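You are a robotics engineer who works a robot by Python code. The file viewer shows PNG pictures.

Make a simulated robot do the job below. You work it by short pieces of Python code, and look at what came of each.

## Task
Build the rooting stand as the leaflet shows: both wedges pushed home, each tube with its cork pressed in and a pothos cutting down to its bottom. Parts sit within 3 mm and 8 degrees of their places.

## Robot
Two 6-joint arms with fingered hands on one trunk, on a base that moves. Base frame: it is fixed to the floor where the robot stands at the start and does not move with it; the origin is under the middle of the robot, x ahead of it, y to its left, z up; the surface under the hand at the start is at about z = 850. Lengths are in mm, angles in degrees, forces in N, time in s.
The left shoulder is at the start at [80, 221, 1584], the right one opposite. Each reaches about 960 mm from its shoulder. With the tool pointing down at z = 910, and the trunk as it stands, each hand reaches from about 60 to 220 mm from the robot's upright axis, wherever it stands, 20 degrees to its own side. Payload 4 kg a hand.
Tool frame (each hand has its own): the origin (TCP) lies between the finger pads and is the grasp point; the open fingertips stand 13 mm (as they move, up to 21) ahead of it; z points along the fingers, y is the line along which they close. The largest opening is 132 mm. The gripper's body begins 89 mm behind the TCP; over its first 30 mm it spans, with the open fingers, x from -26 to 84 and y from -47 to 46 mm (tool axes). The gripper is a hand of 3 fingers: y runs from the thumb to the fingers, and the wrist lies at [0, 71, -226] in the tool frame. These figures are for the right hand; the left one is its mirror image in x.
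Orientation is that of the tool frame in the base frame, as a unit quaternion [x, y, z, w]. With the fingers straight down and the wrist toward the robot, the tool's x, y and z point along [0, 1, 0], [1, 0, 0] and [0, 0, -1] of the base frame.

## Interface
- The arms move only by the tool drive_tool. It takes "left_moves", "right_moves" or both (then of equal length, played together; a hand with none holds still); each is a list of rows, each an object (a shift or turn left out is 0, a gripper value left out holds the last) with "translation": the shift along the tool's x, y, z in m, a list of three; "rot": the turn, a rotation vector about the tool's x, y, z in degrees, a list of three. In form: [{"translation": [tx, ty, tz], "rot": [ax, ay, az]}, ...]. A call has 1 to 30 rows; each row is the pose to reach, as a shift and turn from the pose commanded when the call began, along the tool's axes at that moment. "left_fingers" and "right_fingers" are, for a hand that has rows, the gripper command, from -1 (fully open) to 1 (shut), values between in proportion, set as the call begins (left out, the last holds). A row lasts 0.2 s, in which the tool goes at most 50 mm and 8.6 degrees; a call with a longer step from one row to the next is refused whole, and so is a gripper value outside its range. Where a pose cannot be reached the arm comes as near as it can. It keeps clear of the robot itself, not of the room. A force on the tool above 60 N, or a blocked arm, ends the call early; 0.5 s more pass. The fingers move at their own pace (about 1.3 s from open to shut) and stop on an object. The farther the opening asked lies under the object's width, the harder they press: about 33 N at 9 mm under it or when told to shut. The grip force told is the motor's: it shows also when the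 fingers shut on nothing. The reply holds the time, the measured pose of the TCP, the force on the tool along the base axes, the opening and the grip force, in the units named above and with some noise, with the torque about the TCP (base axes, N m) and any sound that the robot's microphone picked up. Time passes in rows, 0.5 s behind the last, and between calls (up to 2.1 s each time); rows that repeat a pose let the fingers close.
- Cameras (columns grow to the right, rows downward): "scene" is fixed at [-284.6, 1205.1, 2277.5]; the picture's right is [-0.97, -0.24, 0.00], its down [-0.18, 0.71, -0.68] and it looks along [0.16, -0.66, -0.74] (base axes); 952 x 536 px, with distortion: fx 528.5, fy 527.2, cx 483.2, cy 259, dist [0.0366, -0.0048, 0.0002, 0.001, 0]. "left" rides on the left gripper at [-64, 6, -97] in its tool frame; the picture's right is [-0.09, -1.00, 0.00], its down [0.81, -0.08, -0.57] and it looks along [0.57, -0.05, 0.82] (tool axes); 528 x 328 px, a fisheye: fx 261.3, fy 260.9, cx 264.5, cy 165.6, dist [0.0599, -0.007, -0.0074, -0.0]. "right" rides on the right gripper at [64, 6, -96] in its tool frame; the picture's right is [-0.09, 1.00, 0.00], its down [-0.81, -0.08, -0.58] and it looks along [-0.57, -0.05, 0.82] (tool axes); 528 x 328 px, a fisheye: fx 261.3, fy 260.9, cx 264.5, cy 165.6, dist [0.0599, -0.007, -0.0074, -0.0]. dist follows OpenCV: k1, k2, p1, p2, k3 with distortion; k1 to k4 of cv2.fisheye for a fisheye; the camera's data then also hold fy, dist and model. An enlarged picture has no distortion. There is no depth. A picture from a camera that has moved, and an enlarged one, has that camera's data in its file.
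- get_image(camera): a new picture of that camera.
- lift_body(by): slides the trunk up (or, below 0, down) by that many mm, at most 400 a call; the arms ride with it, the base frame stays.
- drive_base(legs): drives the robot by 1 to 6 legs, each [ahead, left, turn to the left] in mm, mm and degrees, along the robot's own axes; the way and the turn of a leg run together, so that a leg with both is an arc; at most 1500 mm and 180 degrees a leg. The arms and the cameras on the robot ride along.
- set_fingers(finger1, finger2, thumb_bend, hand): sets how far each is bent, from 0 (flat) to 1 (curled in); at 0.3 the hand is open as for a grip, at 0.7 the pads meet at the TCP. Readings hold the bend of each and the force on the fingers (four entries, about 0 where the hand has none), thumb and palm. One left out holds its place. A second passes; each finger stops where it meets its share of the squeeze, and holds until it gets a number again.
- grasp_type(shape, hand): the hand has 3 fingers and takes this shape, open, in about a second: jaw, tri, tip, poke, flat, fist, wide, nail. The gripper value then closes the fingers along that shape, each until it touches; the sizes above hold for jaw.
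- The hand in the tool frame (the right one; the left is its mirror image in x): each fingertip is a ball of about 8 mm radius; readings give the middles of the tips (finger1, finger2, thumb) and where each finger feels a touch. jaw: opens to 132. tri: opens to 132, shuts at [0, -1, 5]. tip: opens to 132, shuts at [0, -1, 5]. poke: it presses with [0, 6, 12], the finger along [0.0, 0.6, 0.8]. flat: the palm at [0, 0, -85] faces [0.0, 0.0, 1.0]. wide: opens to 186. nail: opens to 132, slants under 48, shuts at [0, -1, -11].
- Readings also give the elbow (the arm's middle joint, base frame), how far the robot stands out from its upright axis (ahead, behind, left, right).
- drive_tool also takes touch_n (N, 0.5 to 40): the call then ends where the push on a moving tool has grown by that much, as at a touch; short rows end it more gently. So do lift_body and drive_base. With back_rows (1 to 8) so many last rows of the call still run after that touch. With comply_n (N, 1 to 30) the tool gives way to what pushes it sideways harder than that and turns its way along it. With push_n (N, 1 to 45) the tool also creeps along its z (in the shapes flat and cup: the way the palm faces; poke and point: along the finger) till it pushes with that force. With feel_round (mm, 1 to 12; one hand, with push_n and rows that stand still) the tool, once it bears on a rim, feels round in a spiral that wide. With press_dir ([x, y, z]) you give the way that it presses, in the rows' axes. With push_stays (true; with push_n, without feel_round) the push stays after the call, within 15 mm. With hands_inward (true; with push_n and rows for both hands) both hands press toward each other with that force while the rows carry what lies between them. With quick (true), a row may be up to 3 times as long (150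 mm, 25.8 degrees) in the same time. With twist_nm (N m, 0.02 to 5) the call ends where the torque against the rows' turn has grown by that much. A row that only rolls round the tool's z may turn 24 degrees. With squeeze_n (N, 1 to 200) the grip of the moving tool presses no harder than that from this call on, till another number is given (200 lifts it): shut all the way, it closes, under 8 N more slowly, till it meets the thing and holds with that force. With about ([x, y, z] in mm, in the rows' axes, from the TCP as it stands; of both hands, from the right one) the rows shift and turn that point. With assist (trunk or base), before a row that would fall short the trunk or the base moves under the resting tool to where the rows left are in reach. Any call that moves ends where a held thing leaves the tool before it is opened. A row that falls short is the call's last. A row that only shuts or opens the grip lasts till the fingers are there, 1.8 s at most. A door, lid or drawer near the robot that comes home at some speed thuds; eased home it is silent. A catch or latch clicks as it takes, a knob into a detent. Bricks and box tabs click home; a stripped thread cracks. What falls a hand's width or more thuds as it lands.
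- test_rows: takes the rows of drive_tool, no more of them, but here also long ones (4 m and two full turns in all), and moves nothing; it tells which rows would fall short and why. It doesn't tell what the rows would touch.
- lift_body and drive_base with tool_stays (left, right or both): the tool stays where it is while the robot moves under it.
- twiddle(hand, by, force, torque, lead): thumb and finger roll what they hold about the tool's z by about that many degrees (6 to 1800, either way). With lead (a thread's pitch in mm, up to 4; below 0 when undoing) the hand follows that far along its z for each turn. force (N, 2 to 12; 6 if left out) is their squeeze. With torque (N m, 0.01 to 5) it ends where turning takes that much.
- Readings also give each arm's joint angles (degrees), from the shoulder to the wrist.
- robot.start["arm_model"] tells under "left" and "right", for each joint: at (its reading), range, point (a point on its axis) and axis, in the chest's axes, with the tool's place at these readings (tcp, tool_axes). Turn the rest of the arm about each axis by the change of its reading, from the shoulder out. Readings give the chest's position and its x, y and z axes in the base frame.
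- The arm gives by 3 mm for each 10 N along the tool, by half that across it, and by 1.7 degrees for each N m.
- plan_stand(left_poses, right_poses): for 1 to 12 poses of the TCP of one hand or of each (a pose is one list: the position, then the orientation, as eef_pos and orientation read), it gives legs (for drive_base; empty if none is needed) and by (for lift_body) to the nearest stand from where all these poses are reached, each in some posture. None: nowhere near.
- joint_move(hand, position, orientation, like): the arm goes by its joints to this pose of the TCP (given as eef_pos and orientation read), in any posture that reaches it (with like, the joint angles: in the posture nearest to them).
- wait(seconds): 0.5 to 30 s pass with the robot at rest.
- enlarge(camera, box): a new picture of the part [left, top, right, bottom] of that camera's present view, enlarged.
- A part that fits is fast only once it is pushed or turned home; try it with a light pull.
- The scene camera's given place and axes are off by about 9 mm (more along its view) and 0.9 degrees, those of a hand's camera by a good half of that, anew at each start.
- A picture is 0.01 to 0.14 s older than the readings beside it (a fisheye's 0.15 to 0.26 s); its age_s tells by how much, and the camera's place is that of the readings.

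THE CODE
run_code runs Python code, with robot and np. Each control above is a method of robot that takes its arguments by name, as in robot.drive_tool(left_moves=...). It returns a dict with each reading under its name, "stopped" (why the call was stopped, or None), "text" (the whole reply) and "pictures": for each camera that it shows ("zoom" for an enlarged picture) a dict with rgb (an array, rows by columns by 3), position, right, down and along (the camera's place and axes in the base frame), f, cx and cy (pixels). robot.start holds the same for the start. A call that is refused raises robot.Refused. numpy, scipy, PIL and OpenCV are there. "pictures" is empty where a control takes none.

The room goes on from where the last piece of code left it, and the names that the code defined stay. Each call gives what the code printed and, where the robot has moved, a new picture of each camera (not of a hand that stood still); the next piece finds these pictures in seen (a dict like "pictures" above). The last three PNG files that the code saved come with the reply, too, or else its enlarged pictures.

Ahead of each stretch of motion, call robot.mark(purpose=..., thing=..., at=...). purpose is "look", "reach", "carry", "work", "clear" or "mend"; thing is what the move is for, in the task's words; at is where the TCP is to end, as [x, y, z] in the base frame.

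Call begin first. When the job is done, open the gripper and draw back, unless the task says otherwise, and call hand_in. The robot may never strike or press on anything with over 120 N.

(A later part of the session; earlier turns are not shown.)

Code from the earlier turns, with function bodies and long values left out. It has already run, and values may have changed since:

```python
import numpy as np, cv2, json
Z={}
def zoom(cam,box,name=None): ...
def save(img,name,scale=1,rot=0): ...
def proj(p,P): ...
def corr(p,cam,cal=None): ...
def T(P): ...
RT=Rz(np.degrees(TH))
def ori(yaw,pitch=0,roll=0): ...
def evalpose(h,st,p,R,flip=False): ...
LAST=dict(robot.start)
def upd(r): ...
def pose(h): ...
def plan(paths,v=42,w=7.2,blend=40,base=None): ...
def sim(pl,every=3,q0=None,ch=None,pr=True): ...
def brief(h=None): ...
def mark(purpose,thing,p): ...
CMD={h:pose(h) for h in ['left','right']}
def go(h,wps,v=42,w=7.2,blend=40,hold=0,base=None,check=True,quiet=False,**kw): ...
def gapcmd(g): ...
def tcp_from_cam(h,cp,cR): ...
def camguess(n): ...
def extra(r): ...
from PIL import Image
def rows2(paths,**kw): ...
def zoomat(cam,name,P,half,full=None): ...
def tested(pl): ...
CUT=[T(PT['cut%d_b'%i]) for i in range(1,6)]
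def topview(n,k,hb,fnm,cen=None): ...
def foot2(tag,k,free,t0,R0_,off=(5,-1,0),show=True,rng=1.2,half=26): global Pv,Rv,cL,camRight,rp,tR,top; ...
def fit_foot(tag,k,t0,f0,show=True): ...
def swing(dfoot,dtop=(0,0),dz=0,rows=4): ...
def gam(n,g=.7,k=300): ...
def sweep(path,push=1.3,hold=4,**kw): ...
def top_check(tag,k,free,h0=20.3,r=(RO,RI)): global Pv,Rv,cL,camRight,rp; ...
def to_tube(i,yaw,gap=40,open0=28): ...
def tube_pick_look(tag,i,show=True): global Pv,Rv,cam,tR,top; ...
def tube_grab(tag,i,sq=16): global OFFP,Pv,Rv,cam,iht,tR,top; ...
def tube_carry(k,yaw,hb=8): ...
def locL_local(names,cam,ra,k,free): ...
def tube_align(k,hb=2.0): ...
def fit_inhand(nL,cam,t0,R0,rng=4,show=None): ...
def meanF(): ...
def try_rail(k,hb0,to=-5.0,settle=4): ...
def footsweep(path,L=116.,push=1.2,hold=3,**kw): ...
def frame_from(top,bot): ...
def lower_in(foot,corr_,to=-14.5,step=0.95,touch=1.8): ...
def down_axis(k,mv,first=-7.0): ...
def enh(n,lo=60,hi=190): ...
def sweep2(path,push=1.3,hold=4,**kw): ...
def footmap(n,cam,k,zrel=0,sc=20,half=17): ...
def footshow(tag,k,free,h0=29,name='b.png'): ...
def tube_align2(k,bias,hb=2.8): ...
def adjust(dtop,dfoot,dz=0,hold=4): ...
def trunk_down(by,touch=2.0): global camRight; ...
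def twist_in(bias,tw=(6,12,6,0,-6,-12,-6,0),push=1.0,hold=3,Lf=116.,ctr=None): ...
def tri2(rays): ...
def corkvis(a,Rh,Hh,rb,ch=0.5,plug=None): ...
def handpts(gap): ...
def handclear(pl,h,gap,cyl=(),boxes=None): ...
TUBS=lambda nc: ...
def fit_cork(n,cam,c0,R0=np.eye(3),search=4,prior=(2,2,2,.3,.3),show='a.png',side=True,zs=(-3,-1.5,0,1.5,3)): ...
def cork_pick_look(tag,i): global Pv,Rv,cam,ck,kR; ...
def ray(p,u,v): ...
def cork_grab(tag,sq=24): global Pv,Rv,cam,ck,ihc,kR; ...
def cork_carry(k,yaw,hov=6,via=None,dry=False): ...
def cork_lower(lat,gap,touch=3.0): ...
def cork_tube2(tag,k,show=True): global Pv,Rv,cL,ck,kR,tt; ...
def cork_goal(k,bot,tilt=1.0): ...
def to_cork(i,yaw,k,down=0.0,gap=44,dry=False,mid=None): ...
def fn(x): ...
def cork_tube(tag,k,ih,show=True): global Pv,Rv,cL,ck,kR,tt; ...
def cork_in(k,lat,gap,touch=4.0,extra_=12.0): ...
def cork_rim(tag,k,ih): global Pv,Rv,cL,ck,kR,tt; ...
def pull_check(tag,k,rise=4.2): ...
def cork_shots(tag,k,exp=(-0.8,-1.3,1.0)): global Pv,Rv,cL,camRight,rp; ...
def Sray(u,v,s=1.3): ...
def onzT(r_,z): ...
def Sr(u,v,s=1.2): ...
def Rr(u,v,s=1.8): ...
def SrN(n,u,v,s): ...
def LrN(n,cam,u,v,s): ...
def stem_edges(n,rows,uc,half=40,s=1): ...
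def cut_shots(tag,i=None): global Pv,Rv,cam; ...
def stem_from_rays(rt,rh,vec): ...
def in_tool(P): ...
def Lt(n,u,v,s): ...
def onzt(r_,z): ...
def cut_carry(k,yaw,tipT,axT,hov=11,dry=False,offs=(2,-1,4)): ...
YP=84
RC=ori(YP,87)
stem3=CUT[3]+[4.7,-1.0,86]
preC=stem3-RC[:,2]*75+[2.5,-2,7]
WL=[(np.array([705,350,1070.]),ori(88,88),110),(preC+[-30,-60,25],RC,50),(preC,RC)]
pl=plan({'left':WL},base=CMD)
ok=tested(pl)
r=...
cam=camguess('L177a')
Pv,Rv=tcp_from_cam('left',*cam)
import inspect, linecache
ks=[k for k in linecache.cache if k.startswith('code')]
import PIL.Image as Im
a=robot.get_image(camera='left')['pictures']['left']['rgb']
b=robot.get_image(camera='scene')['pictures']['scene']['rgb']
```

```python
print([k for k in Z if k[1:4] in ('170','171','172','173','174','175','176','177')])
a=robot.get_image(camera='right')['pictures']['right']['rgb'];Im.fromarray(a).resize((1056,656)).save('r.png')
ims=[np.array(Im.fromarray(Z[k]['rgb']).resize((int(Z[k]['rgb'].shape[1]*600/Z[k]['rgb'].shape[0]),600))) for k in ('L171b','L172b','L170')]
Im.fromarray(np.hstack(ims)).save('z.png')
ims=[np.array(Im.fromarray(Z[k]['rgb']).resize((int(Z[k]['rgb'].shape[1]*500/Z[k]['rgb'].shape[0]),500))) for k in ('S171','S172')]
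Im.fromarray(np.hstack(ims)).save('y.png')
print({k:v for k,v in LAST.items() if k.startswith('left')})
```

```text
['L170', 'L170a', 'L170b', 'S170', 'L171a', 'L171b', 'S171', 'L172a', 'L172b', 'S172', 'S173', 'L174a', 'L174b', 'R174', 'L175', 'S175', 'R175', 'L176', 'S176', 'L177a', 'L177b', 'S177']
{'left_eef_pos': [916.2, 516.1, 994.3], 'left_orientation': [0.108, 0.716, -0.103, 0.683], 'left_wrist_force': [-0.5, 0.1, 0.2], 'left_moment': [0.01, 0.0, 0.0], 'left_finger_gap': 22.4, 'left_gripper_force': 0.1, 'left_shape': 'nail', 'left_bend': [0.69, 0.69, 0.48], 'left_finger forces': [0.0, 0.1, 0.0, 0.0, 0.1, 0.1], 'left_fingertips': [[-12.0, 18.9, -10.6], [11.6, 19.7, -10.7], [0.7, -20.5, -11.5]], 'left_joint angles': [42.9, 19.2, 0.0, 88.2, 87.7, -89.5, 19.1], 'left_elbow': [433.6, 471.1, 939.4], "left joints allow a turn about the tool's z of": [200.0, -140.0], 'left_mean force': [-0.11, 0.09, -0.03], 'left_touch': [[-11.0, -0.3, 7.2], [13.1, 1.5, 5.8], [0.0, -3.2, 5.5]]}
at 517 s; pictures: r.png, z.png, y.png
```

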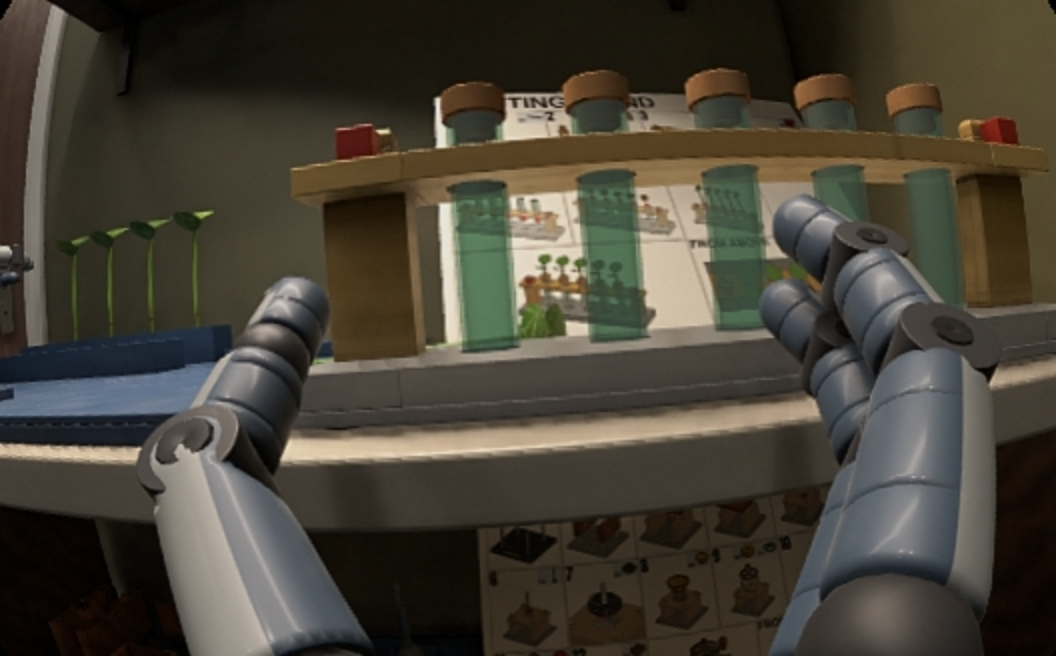

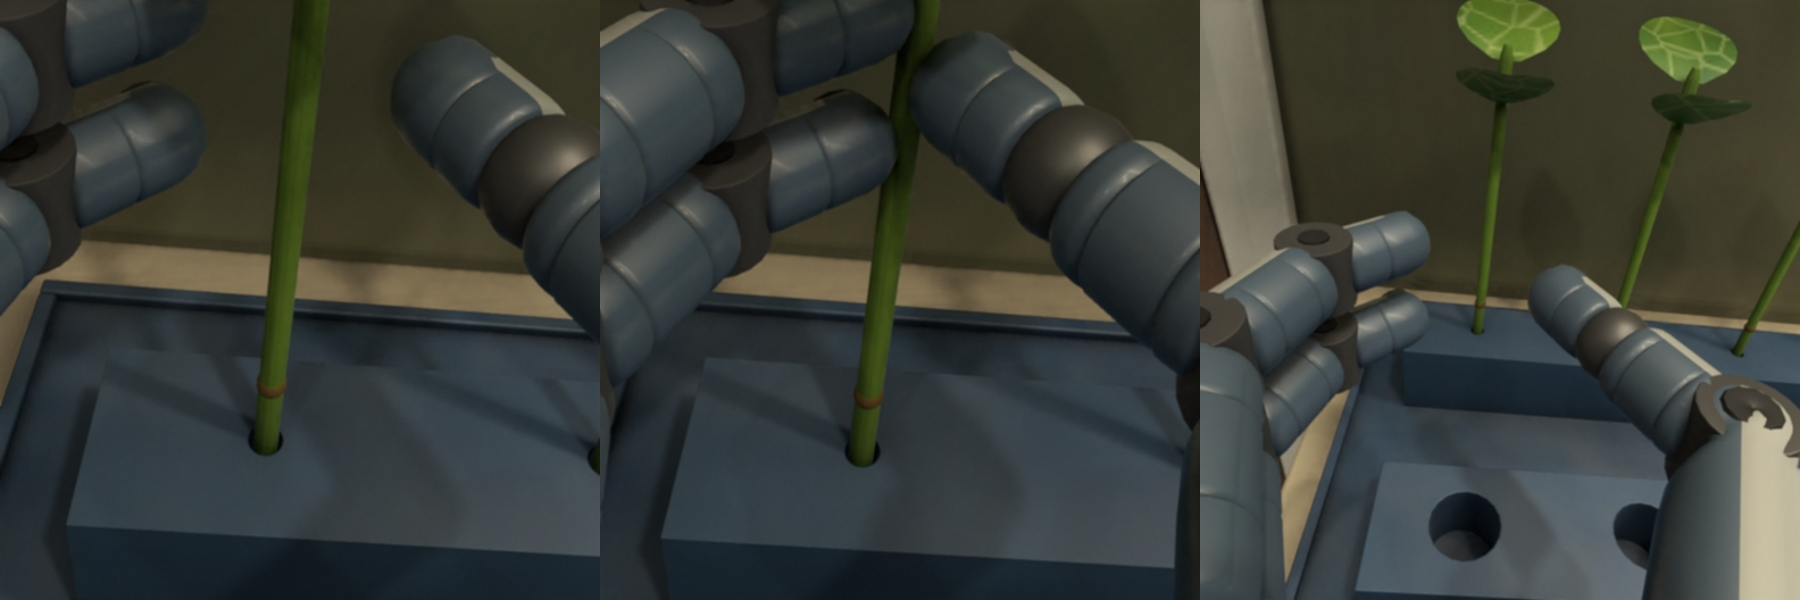

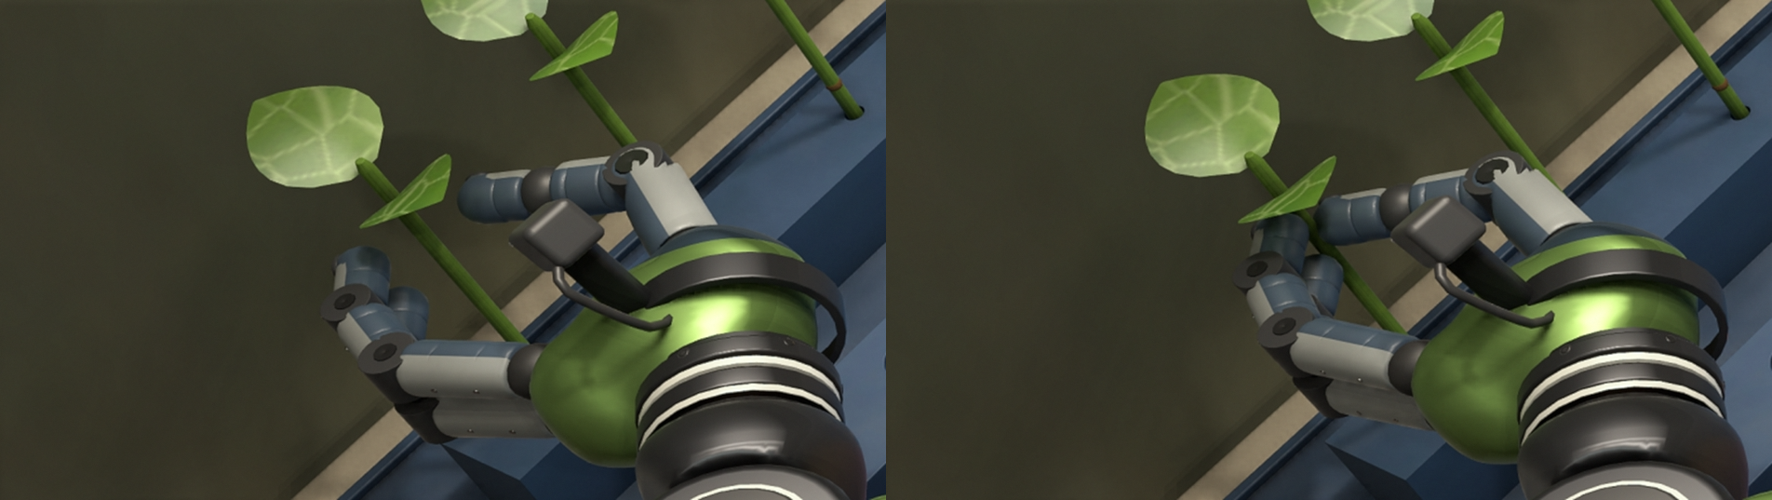

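```python
save(gam('S176',.8,300),'b.png',1.1);save(gam('L176',.7,330),'a.png',1.3)
import re
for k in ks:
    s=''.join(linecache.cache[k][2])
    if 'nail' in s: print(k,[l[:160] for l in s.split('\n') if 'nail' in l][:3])
cam=camguess('L177a');Pv,Rv=tcp_from_cam('left',*cam)
tp_,hl_=stem_from_rays(LrN('L177a',cam,352,323,1.3),LrN('L177b',cam,319,506,1.3),np.array([7.2,-1,130.4]));print(tp_,hl_,in_tool(tp_),in_tool(hl_))
```

```text
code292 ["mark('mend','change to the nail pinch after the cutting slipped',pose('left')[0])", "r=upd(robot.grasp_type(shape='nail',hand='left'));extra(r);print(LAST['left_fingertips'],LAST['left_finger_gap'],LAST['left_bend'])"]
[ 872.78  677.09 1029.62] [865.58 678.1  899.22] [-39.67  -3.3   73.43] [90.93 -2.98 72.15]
at 517 s; pictures: b.png, a.png
```

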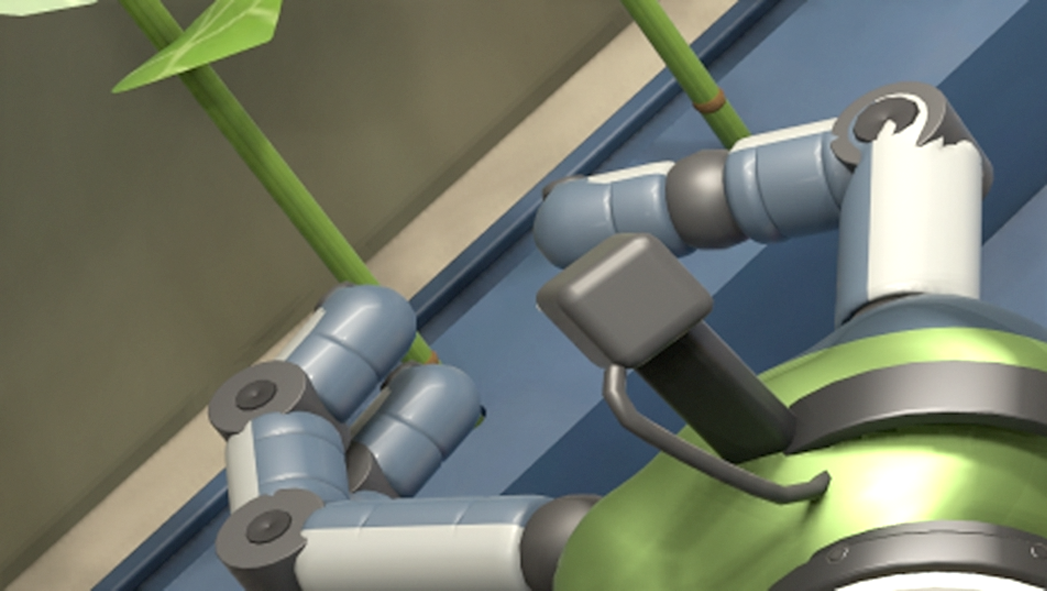

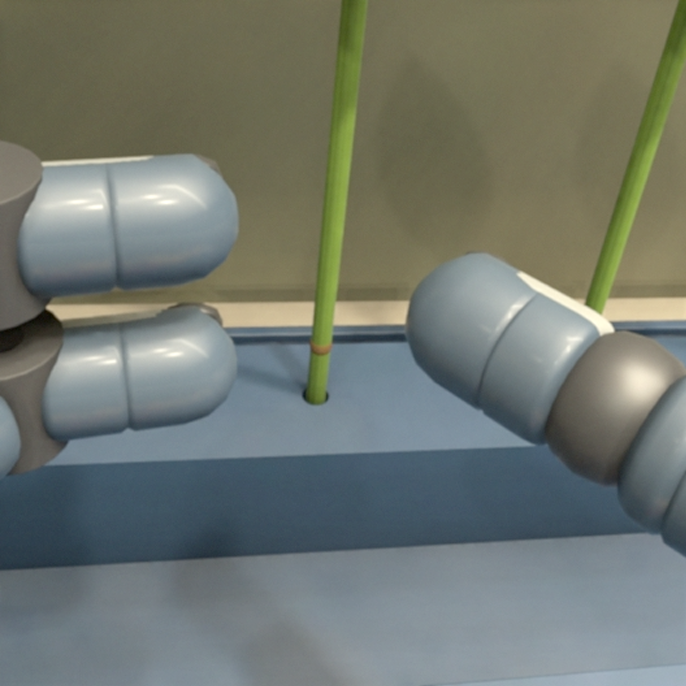

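```python
p0,R0=CMD['left'];g=p0+Rv@np.array([5.0,-2.7,84.0])
mark('reach','pothos cutting 2',g)
r=go('left',[(g,R0)],v=26,hold=4,quiet=True);brief('left');print(LAST['left_fingertips'])
cut_shots('178',3);save(Z['L178a'],'a.png',1.3);save(Z['L178b'],'b.png',1.3);save(Z['S178'],'c.png',1.0);print(Pv,CMD['left'][0]-Pv)
```

```text
left t518.4 p [879.76 674.91 986.9 ] y [0.1  0.99 0.  ] z [ 0.99 -0.1  -0.05] F [-0.74 -0.86  0.8 ] gap 22.4 gf 0.1 q [ 36.1  28.3  72.8  86.5 -82.6  13.2]
[[-12.0, 18.9, -10.6], [11.6, 19.7, -10.7], [0.7, -20.5, -11.5]]
[882.21 676.67 984.98] [ 0.62 -3.17 -0.62]
at 518 s; pictures: scene, left, a.png, b.png, c.png
```

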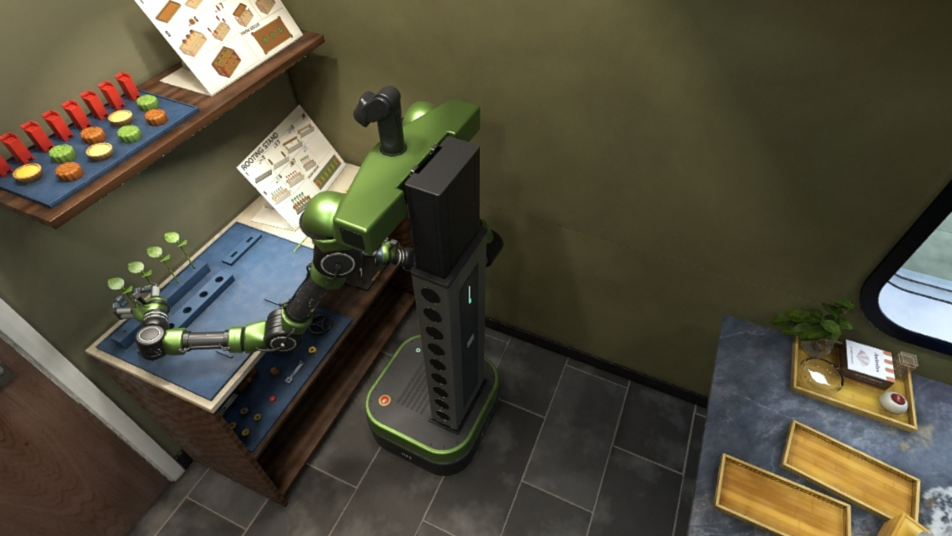

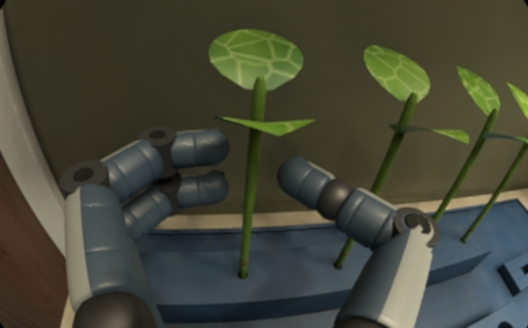

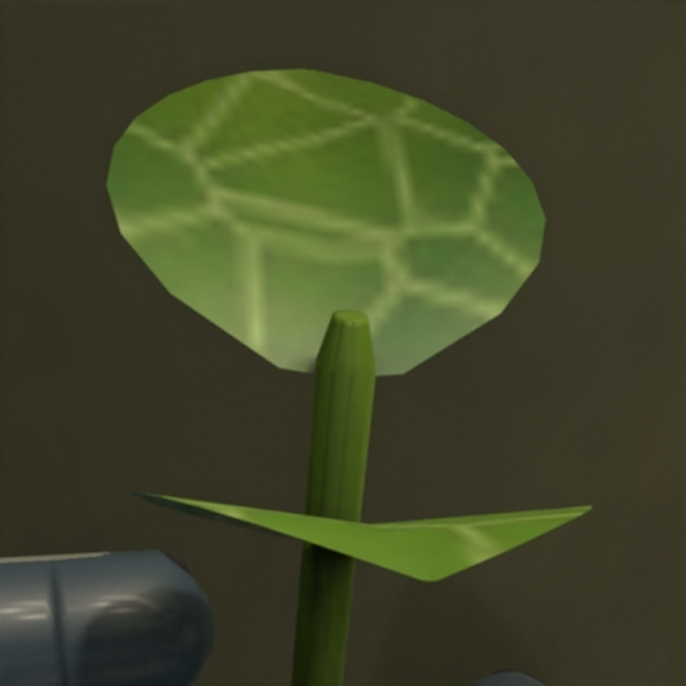

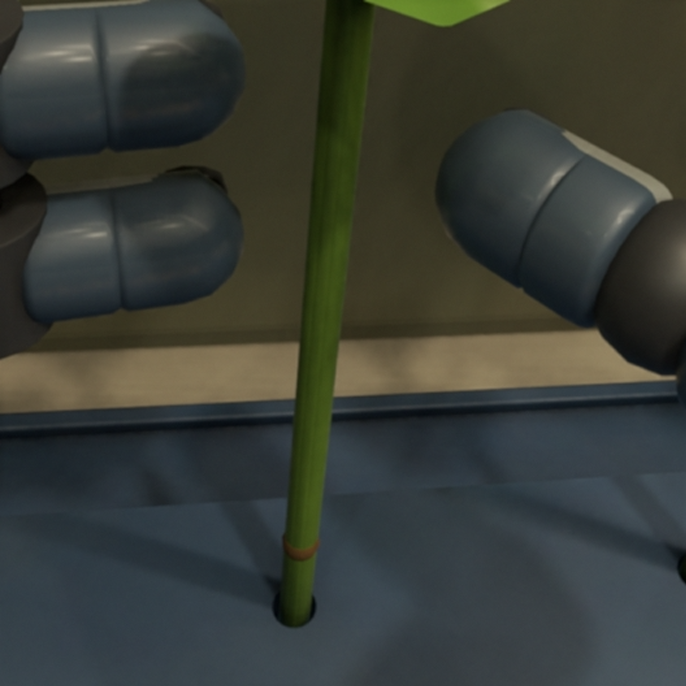

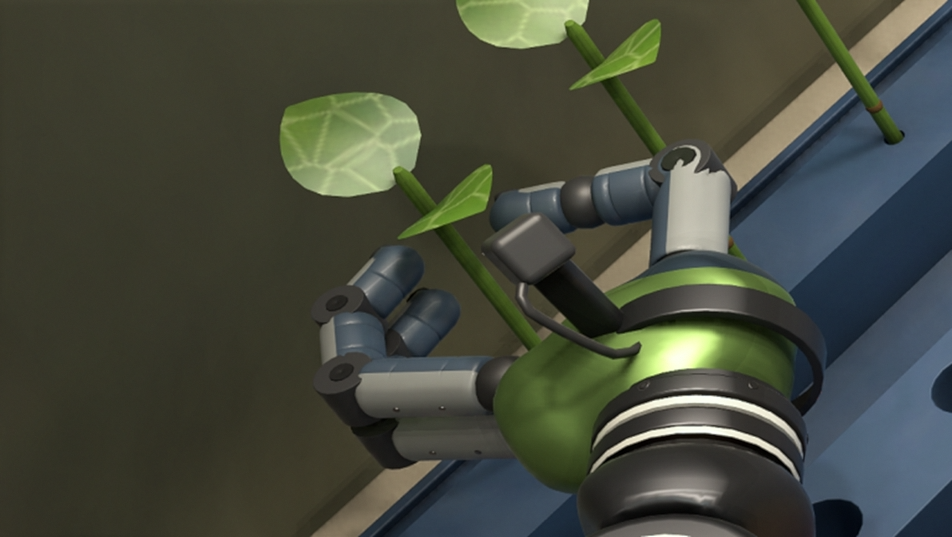

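```python
from scipy.optimize import least_squares
from scipy.ndimage import map_coordinates,gaussian_filter
def stemT(tag,topuv,holeuv,L=130.5):
    (o,a),(_,b)=Lt('L%sa'%tag,*topuv,1.3),Lt('L%sb'%tag,*holeuv,1.3)
    vec=Rv.T@np.array([7.2,-1,130.4]);A=np.stack([a,-b],1);s=np.linalg.lstsq(A,vec,rcond=None)[0];t_,h_=o+a*s[0],o+b*s[1]
    f=lambda x:t_+(x-t_[0])/(h_[0]-t_[0])*(h_-t_)
    return t_,h_,f
t_,h_,f_=stemT('178',(351,317),(295,607));print(t_,h_,f_(0),f_(-12),f_(12))
def sproj(n,Pt):
    return proj(corr(Z[n],'scene'),np.atleast_2d(Pt)@RT.T)
tips=np.array(LAST['left_fingertips']);uv=sproj('S178',Pv+tips@Rv.T);print(uv,Z['S178']['rgb'].shape)
st=sproj('S178',Pv+np.array([f_(x) for x in (-44,-20,0,20,40)])@Rv.T);print(st)
e_=sproj('S178',Pv+np.array([[0,0,0],[1,0,0],[0,1,0],[0,0,1.]])@Rv.T);print('px per mm',e_[1:]-e_[0])
im=Z['S178']['rgb'][150:400,330:600];im=cv2.resize(im,None,fx=4,fy=4,interpolation=cv2.INTER_CUBIC);im=(255*(im/255.)**0.7).astype(np.uint8)
Image.fromarray(im).save('a.png')
```

```text
[-43.36   0.06 -10.39] [ 87.23   0.46 -11.7 ] [  0.     0.19 -10.82] [-12.     0.16 -10.7 ] [ 12.     0.23 -10.94]
[[393.84 265.29]
 [428.03 311.64]
 [520.64 212.92]] (537, 952, 3)
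[[395.54 165.43]
 [432.82 212.68]
 [463.27 251.28]
 [493.19 289.2 ]
 [522.58 326.45]]
px per mm [[ 1.5   1.9 ]
 [-2.68  1.96]
 [-1.76 -1.15]]
at 518 s; pictures: a.png
```

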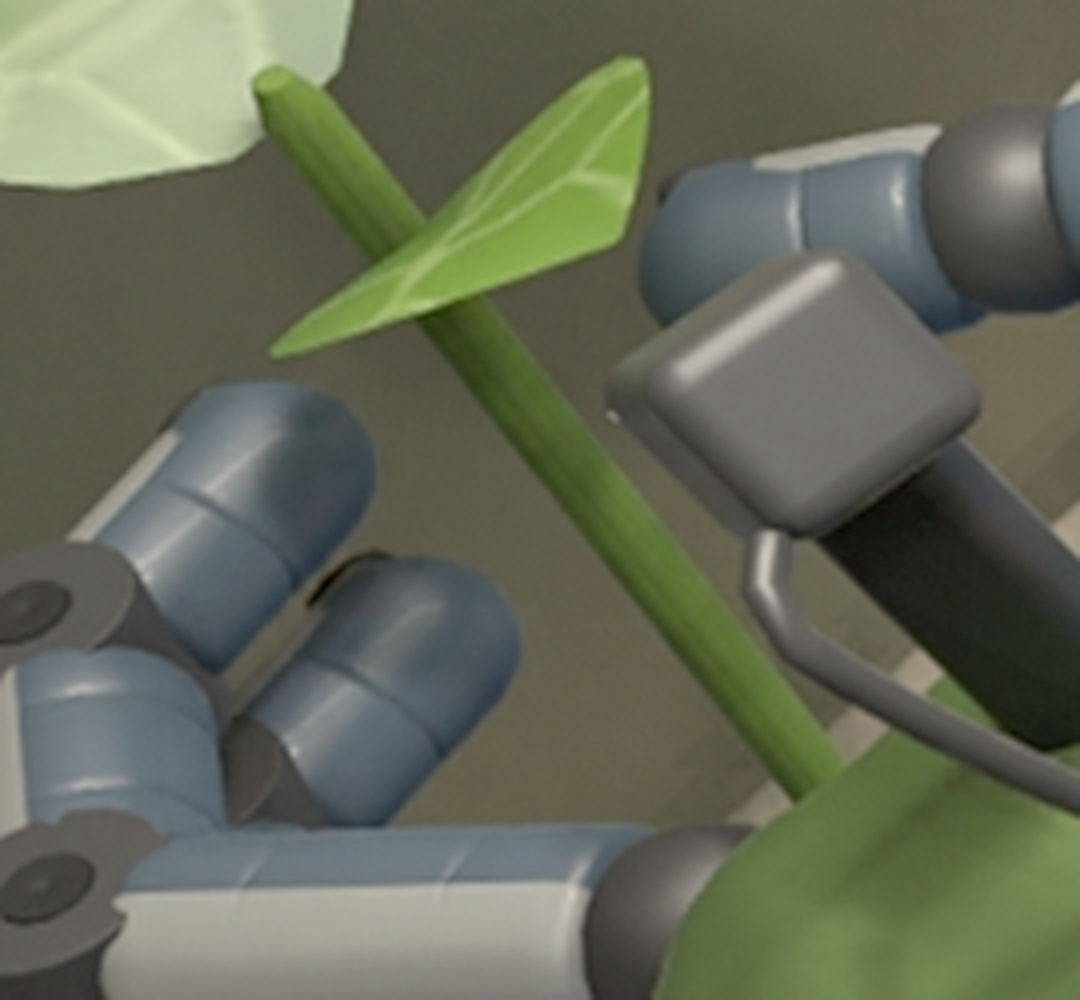

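```python
p0,R0=CMD['left']
mark('reach','pothos cutting 2',p0)
r=rows2({'left':[(p0,R0)]*6},left_fingers=gapcmd(0.8),squeeze_n=2);brief('left');print(LAST['left_fingertips'],LAST['left_finger forces'],r.get('left_touch'))
cut_shots('179',3);save(Z['L179a'],'a.png',1.3);save(Z['L179b'],'b.png',1.3);save(Z['S179'],'c.png',1.0);print(r['text'][-900:])
```

```text
left t520.6 p [879.64 674.98 987.  ] y [0.1  0.99 0.  ] z [ 0.99 -0.1  -0.05] F [-0.04  0.71 -0.5 ] gap 1.9 gf 2.1 q [ 36.2  28.3  72.8  86.5 -82.6  13.2]
[[-12.4, 9.0, -10.9], [12.7, 9.4, -10.6], [0.2, -11.4, -11.4]] [1.2, 1.4, 0.0, 0.0, 2.4, 0.0] [[-11.2, 1.9, -9.4], [12.2, 1.9, -9.0], [0.2, -3.4, -9.6]]
, 72.8, 86.5, -82.6, 13.2]
left_elbow: [487.4, 477.5, 968.3]
right_eef_pos: [484.1, -28.2, 890.5]
right_orientation: [0.48, -0.048, 0.872, 0.086]
right_wrist_force: [0.2, -0.1, 1.0]
right_mean force: [0.14, -0.09, 0.01]
right_moment: [0.01, 0.02, 0.03]
right_finger_gap: 110.4
right_gripper_force: 0.0
right_shape: jaw
right_bend: [0.37, 0.37, 0.37]
right_finger forces: [0.2, 0.1, 0.0, 0.0, 0.1, 0.0]
right_fingertips: [[12.2, 61.5, 6.2], [-12.3, 62.0, 5.0], [-0.3, -63.8, 3.8]]
right_joint angles: [1.8, -39.5, 0.0, 100.5, 135.0, -69.6, -69.5]
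right_elbow: [6.0, 2.2, 968.9]
left joints allow a turn about the tool's z of: [190.0, -120.0]
trunk travel left (down, up): [-534.0, 306.0]
robot x, y, heading: [176.3, 186.3, -11.3]
stands out: [747.0, 290.0, 609.0, 294.0]
chest position: [178.4, 188.3, 1281.4]
chest axes: [[0.9806, -0.1959, -0.0013], [0.1959, 0.9806, -0.0009], [0.0014, 0.0006, 1.0]]
at 521 s; pictures: scene, left, a.png, b.png, c.png
```

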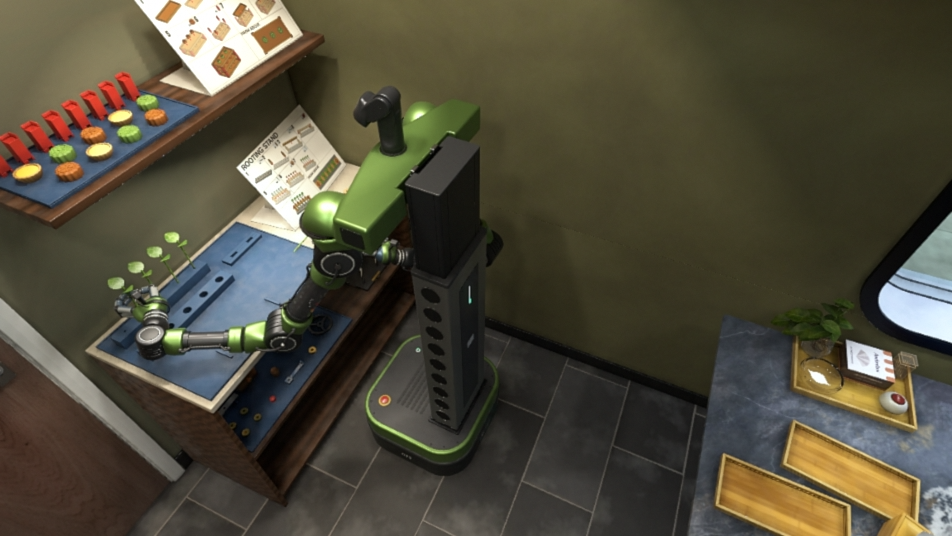

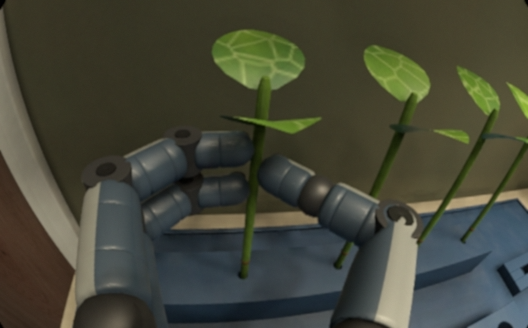

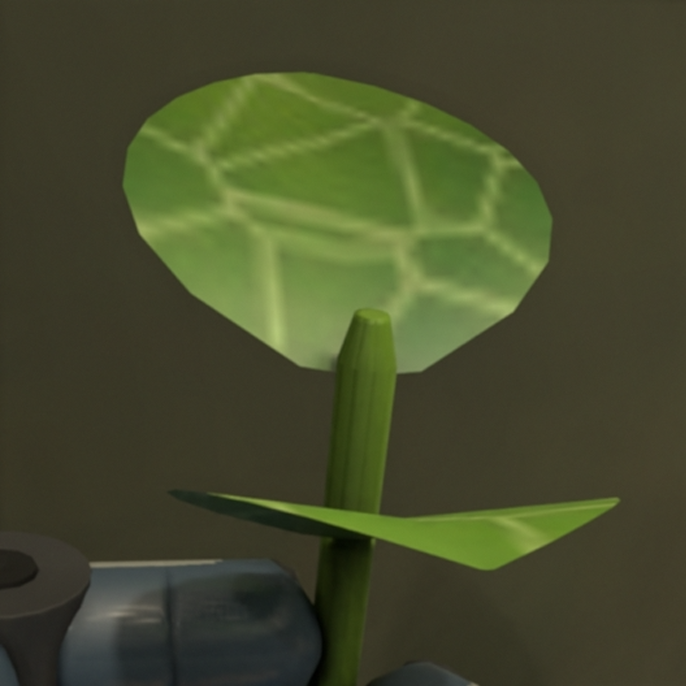

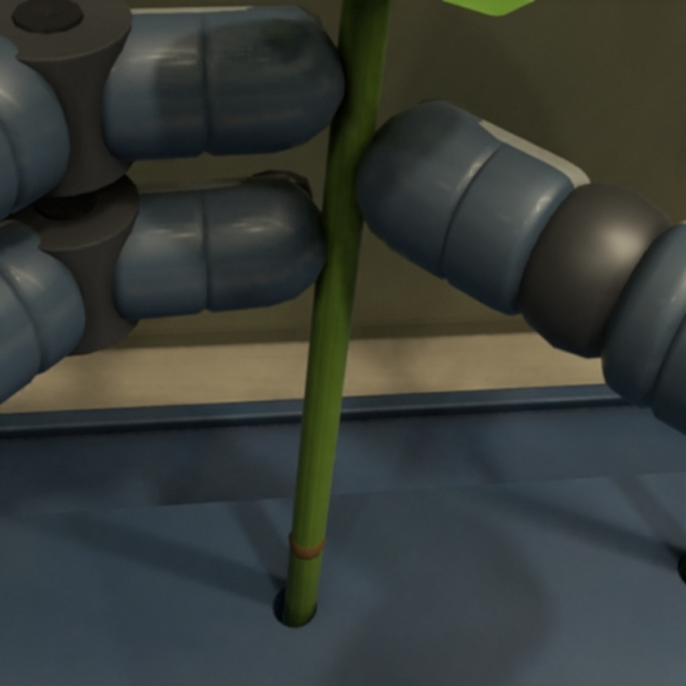

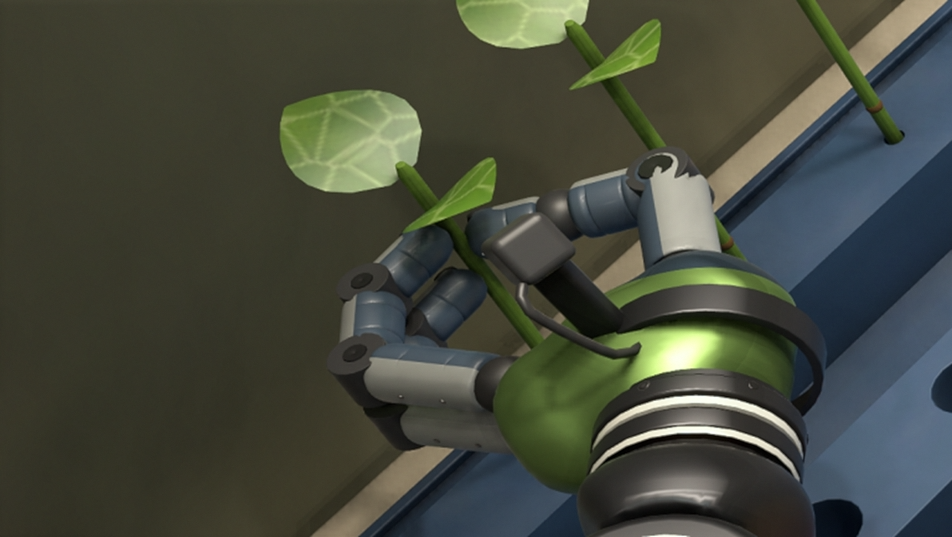

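```python
r=upd(robot.wait(seconds=2.0));extra(r);print(LAST['time'],LAST['left_fingertips'],LAST['left_finger forces'],r.get('left_touch'),LAST['left_finger_gap'])
cut_shots('180',3)
def shift(na,nb,box):
    a=Z[na]['rgb'].astype(np.float32).mean(2);b=Z[nb]['rgb'].astype(np.float32).mean(2);x0,y0,x1,y1=box
    a=gaussian_filter(a,1.0);b=gaussian_filter(b,1.0);yy,xx=np.mgrid[y0:y1,x0:x1];A=a[y0:y1,x0:x1];A=A-A.mean()
    def res(p):
        Bq=map_coordinates(b,[yy+p[1],xx+p[0]],order=1);return ((Bq-Bq.mean())*p[2]-A).ravel()
    return least_squares(res,[0,0,1.],diff_step=None,x_scale=[1,1,.1]).x[:2].round(2)
print('top',shift('L179a','L180a',(262,225,310,270)),'big leaf',shift('L179a','L180a',(90,45,430,200)),'small apex',shift('L179a','L180a',(340,405,420,450)),'node',shift('L179b','L180b',(215,400,260,440)),'thumb',shift('L179b','L180b',(300,90,420,200)),'finger',shift('L179b','L180b',(130,10,250,125)),'holder edge',shift('L179b','L180b',(0,290,200,340)))
print('scene top',shift('S179','S180',(285,95,425,190)),shift('S179','S180',(500,215,575,280)))
save(Z['L180a'],'a.png',1.3);save(Z['L180b'],'b.png',1.3)
```

```text
522.6 [[-12.4, 9.0, -10.9], [12.7, 9.4, -10.6], [0.2, -11.4, -11.4]] [1.1, 1.2, 0.1, 0.0, 2.4, 0.0] [[-11.3, 2.2, -9.9], [12.0, 1.7, -10.6], [-0.8, -3.3, -9.9]] 1.9
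top [0. 0.] big leaf [-0.19 -0.  ] small apex [0. 0.] node [0. 0.] thumb [0. 0.] finger [0. 0.] holder edge [0. 0.]
scene top [0. 0.] [0. 0.]
at 523 s; pictures: scene, a.png, b.png
```

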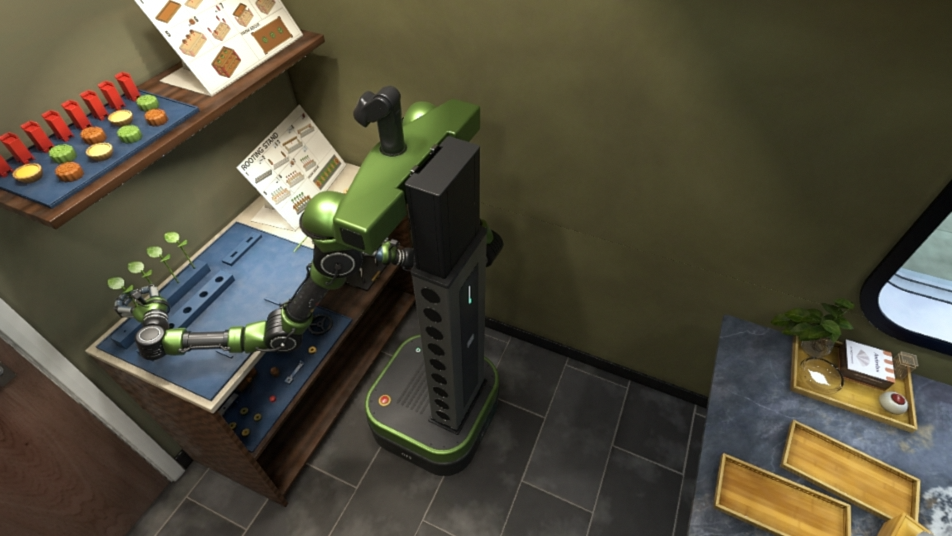

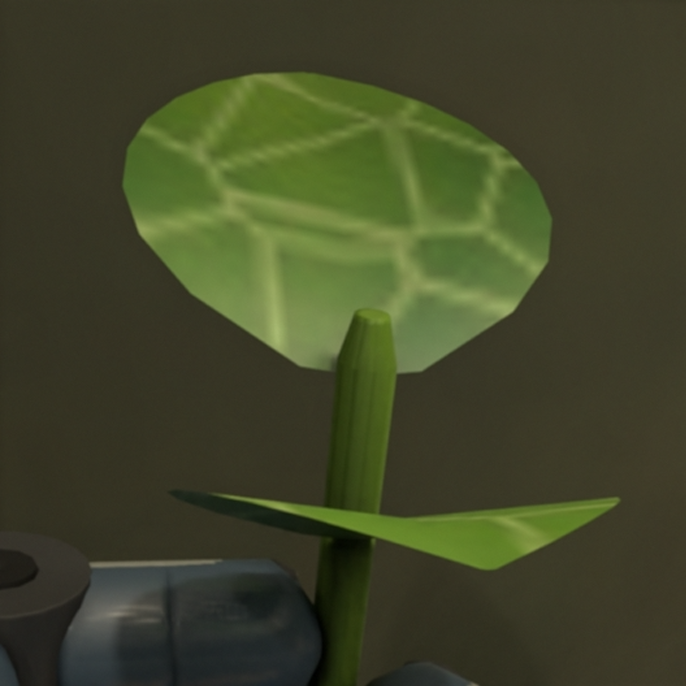

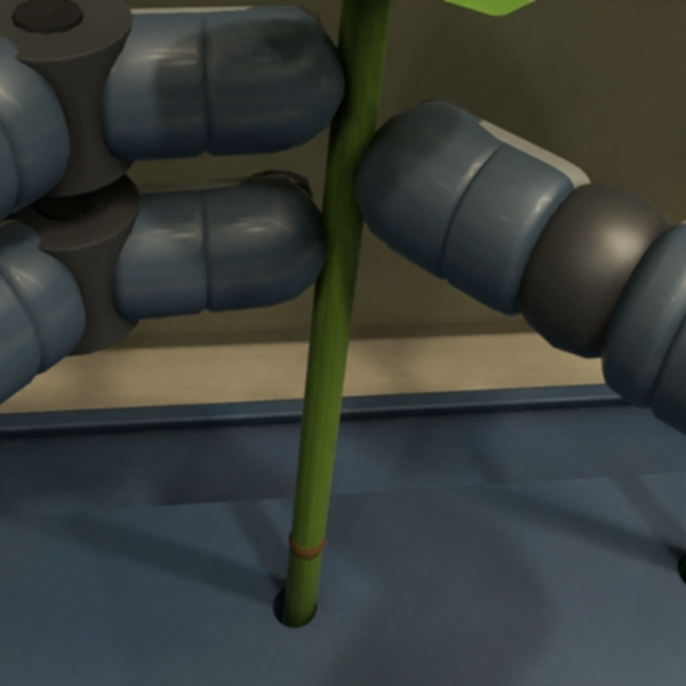

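```python
def shift(na,nb,box):
    a=gaussian_filter(Z[na]['rgb'].astype(float).mean(2),1.2);b=gaussian_filter(Z[nb]['rgb'].astype(float).mean(2),1.2);x0,y0,x1,y1=box
    yy,xx=np.mgrid[y0:y1,x0:x1];A=a[y0:y1,x0:x1];gy,gx=np.gradient(a);gx=gx[y0:y1,x0:x1].ravel();gy=gy[y0:y1,x0:x1].ravel();p=np.zeros(2)
    for _ in range(12):
        Bq=map_coordinates(b,[yy+p[1],xx+p[0]],order=3);s=np.linalg.lstsq(np.stack([gx,gy,A.ravel(),np.ones(A.size)],1),Bq.ravel(),rcond=None)[0];p-=s[:2]/s[2]
    return p.round(2)
print('top',shift('L179a','L180a',(262,225,310,270)),'big leaf',shift('L179a','L180a',(90,45,430,200)),'small apex',shift('L179a','L180a',(340,405,420,450)),'node',shift('L179b','L180b',(215,400,260,440)),'thumb',shift('L179b','L180b',(300,90,420,200)),'finger',shift('L179b','L180b',(130,10,250,125)))
t_,h_,f_=stemT('180',(372,316),(298,607));print(t_,h_,f_(0))
axT=(h_-t_)/np.linalg.norm(h_-t_);tipT=t_+axT*170.5;print(axT,tipT)
s_=onzt(Lt('L180a',493,570,1.3),t_[2]-37.5);print('leaf yaw vs tool',np.degrees(np.arctan2(-(s_[1]-t_[1]),37.5)))
cut_carry(-2,84,tipT,axT,dry=True)
```

```text
top [ 0.05 -0.  ] big leaf [-0.23 -0.  ] small apex [ 0.7 -0.1] node [-0.05  0.04] thumb [ 0. -0.] finger [0.01 0.  ]
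[-43.67  -1.64 -10.61] [ 86.91  -0.02 -11.86] [  0.    -1.1  -11.03]
[ 1.    0.01 -0.01] [126.81   0.48 -12.25]
leaf yaw vs tool 10.315927843011279
tip path [[865, 676, 874], [866, 675, 909], [830, 668, 925], [796, 648, 935], [779, 611, 937], [766, 572, 938]] ... [[634, 232, 984], [620, 194, 994], [610, 155, 1000], [606, 114, 1002], [603, 73, 1002], [600, 32, 1003], [597, -10, 1003], [594, -51, 1004], [591, -92, 1004], [588, -120, 999], [587, -130, 997]] 25
l 0 [ 884  673 1000] q [ 36  30  73  86 -82  15] m32 e0.0 dq1 el [389 567 975] wr [ 667  767 1012]
l 2 [ 848  666 1051] q [ 37  26  87  85 -85  26] m30 e0.0 dq10 el [370 560 961] wr [ 632  759 1063]
l 4 [ 797  609 1063] q [ 35  16 105  84 -84  33] m31 e0.0 dq7 el [325 521 931] wr [ 580  703 1073]
l 6 [ 769  532 1065] q [ 28   7 117  80 -78  36] m30 e0.0 dq5 el [283 479 914] wr [ 552  625 1071]
l 8 [ 741  454 1067] q [ 19  -2 126  75 -70  38] m20 e0.0 dq5 el [238 449 906] wr [ 524  548 1069]
l 10 [ 712  377 1071] q [  6  -8 133  66 -60  42] m13 e0.0 dq6 el [195 438 905] wr [ 495  470 1070]
l 12 [ 680  302 1086] q [-10 -12 139  51 -49  52] m8 e0.0 dq8 el [172 447 907] wr [ 463  396 1083]
l 14 [ 645  231 1111] q [-28 -11 143  26 -44  71] m4 e0.0 dq13 el [182 456 906] wr [ 428  325 1107]
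l 16 [ 621  155 1127] q [-45  -5 141   2 -45  89] m6 e0.0 dq11 el [216 436 905] wr [ 404  249 1124]
l 18 [ 614   73 1129] q [-56   4 131 -14 -45 100] m15 e0.0 dq6 el [247 388 910] wr [ 397  167 1126]
l 20 [ 608  -10 1130] q [-63  13 119 -25 -44 109] m27 e0.0 dq6 el [266 333 925] wr [ 391   84 1127]
l 22 [ 602  -92 1131] q [-68  22 105 -35 -42 117] m38 e0.0 dq7 el [277 275 949] wr [ 385    2 1128]
l 24 [ 598 -131 1123] q [-70  26  97 -40 -40 123] m36 e0.0 dq2 el [279 252 963] wr [ 381  -37 1120]
left rows 25 min margin 4.0 max step 13.3
True
at 523 s; pictures: scene
```

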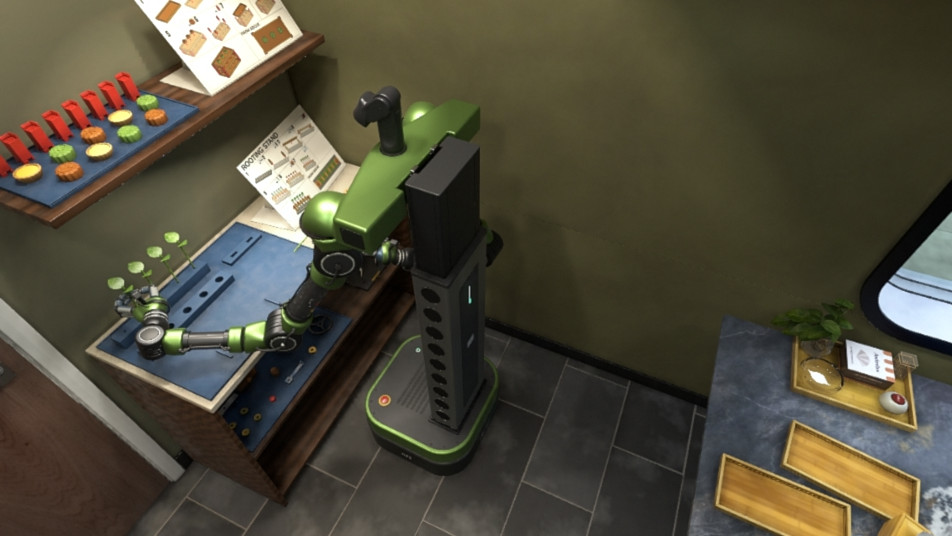

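```python
r=cut_carry(-2,80.5,tipT,axT);print(LAST['left_fingertips'],LAST['left_finger forces'],r.get('left_touch'))
Z['L181a']=zoom('left',[190,20,330,160]);Z['L181b']=zoom('left',[205,235,290,328]);Z['R181']=zoom('right',[425,0,505,80])
save(Z['L181a'],'a.png',1.1);save(Z['L181b'],'b.png',1.3);save(gam('R181',.7,330),'c.png',1.3)
print('top',shift('L180a','L181a',(270,236,300,262)))
```

```text
tip path [[865, 676, 874], [866, 675, 909], [830, 668, 925], [796, 648, 935], [779, 611, 937], [766, 572, 938]] ... [[634, 232, 984], [620, 195, 994], [610, 155, 1000], [606, 114, 1002], [603, 73, 1002], [600, 32, 1003], [597, -10, 1003], [594, -51, 1004], [591, -92, 1004], [588, -120, 999], [587, -130, 997]] 25
left t529.5 p [ 596.69 -130.13 1123.2 ] y [ 0.17  0.99 -0.01] z [ 0.99 -0.17  0.01] F [-0.04  0.2  -0.2 ] gap 1.8 gf 2.5 q [-69.9  24.5 100.5 -33.3 -39.1 116.7]
[[-12.3, 7.7, -11.1], [12.7, 9.4, -10.6], [0.1, -10.3, -11.8]] [1.0, 1.0, 0.0, 0.1, 2.1, 0.1] [[-10.9, 1.8, -9.5], [11.4, 2.0, -8.6], [0.3, -3.5, -9.8]]
code303:5: RuntimeWarning: invalid value encountered in divide
  Bq=map_coordinates(b,[yy+p[1],xx+p[0]],order=3);s=np.linalg.lstsq(np.stack([gx,gy,A.ravel(),np.ones(A.size)],1),Bq.ravel(),rcond=None)[0];p-=s[:2]/s[2]
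top [nan nan]
at 529 s; pictures: scene, left, a.png, b.png, c.png
```

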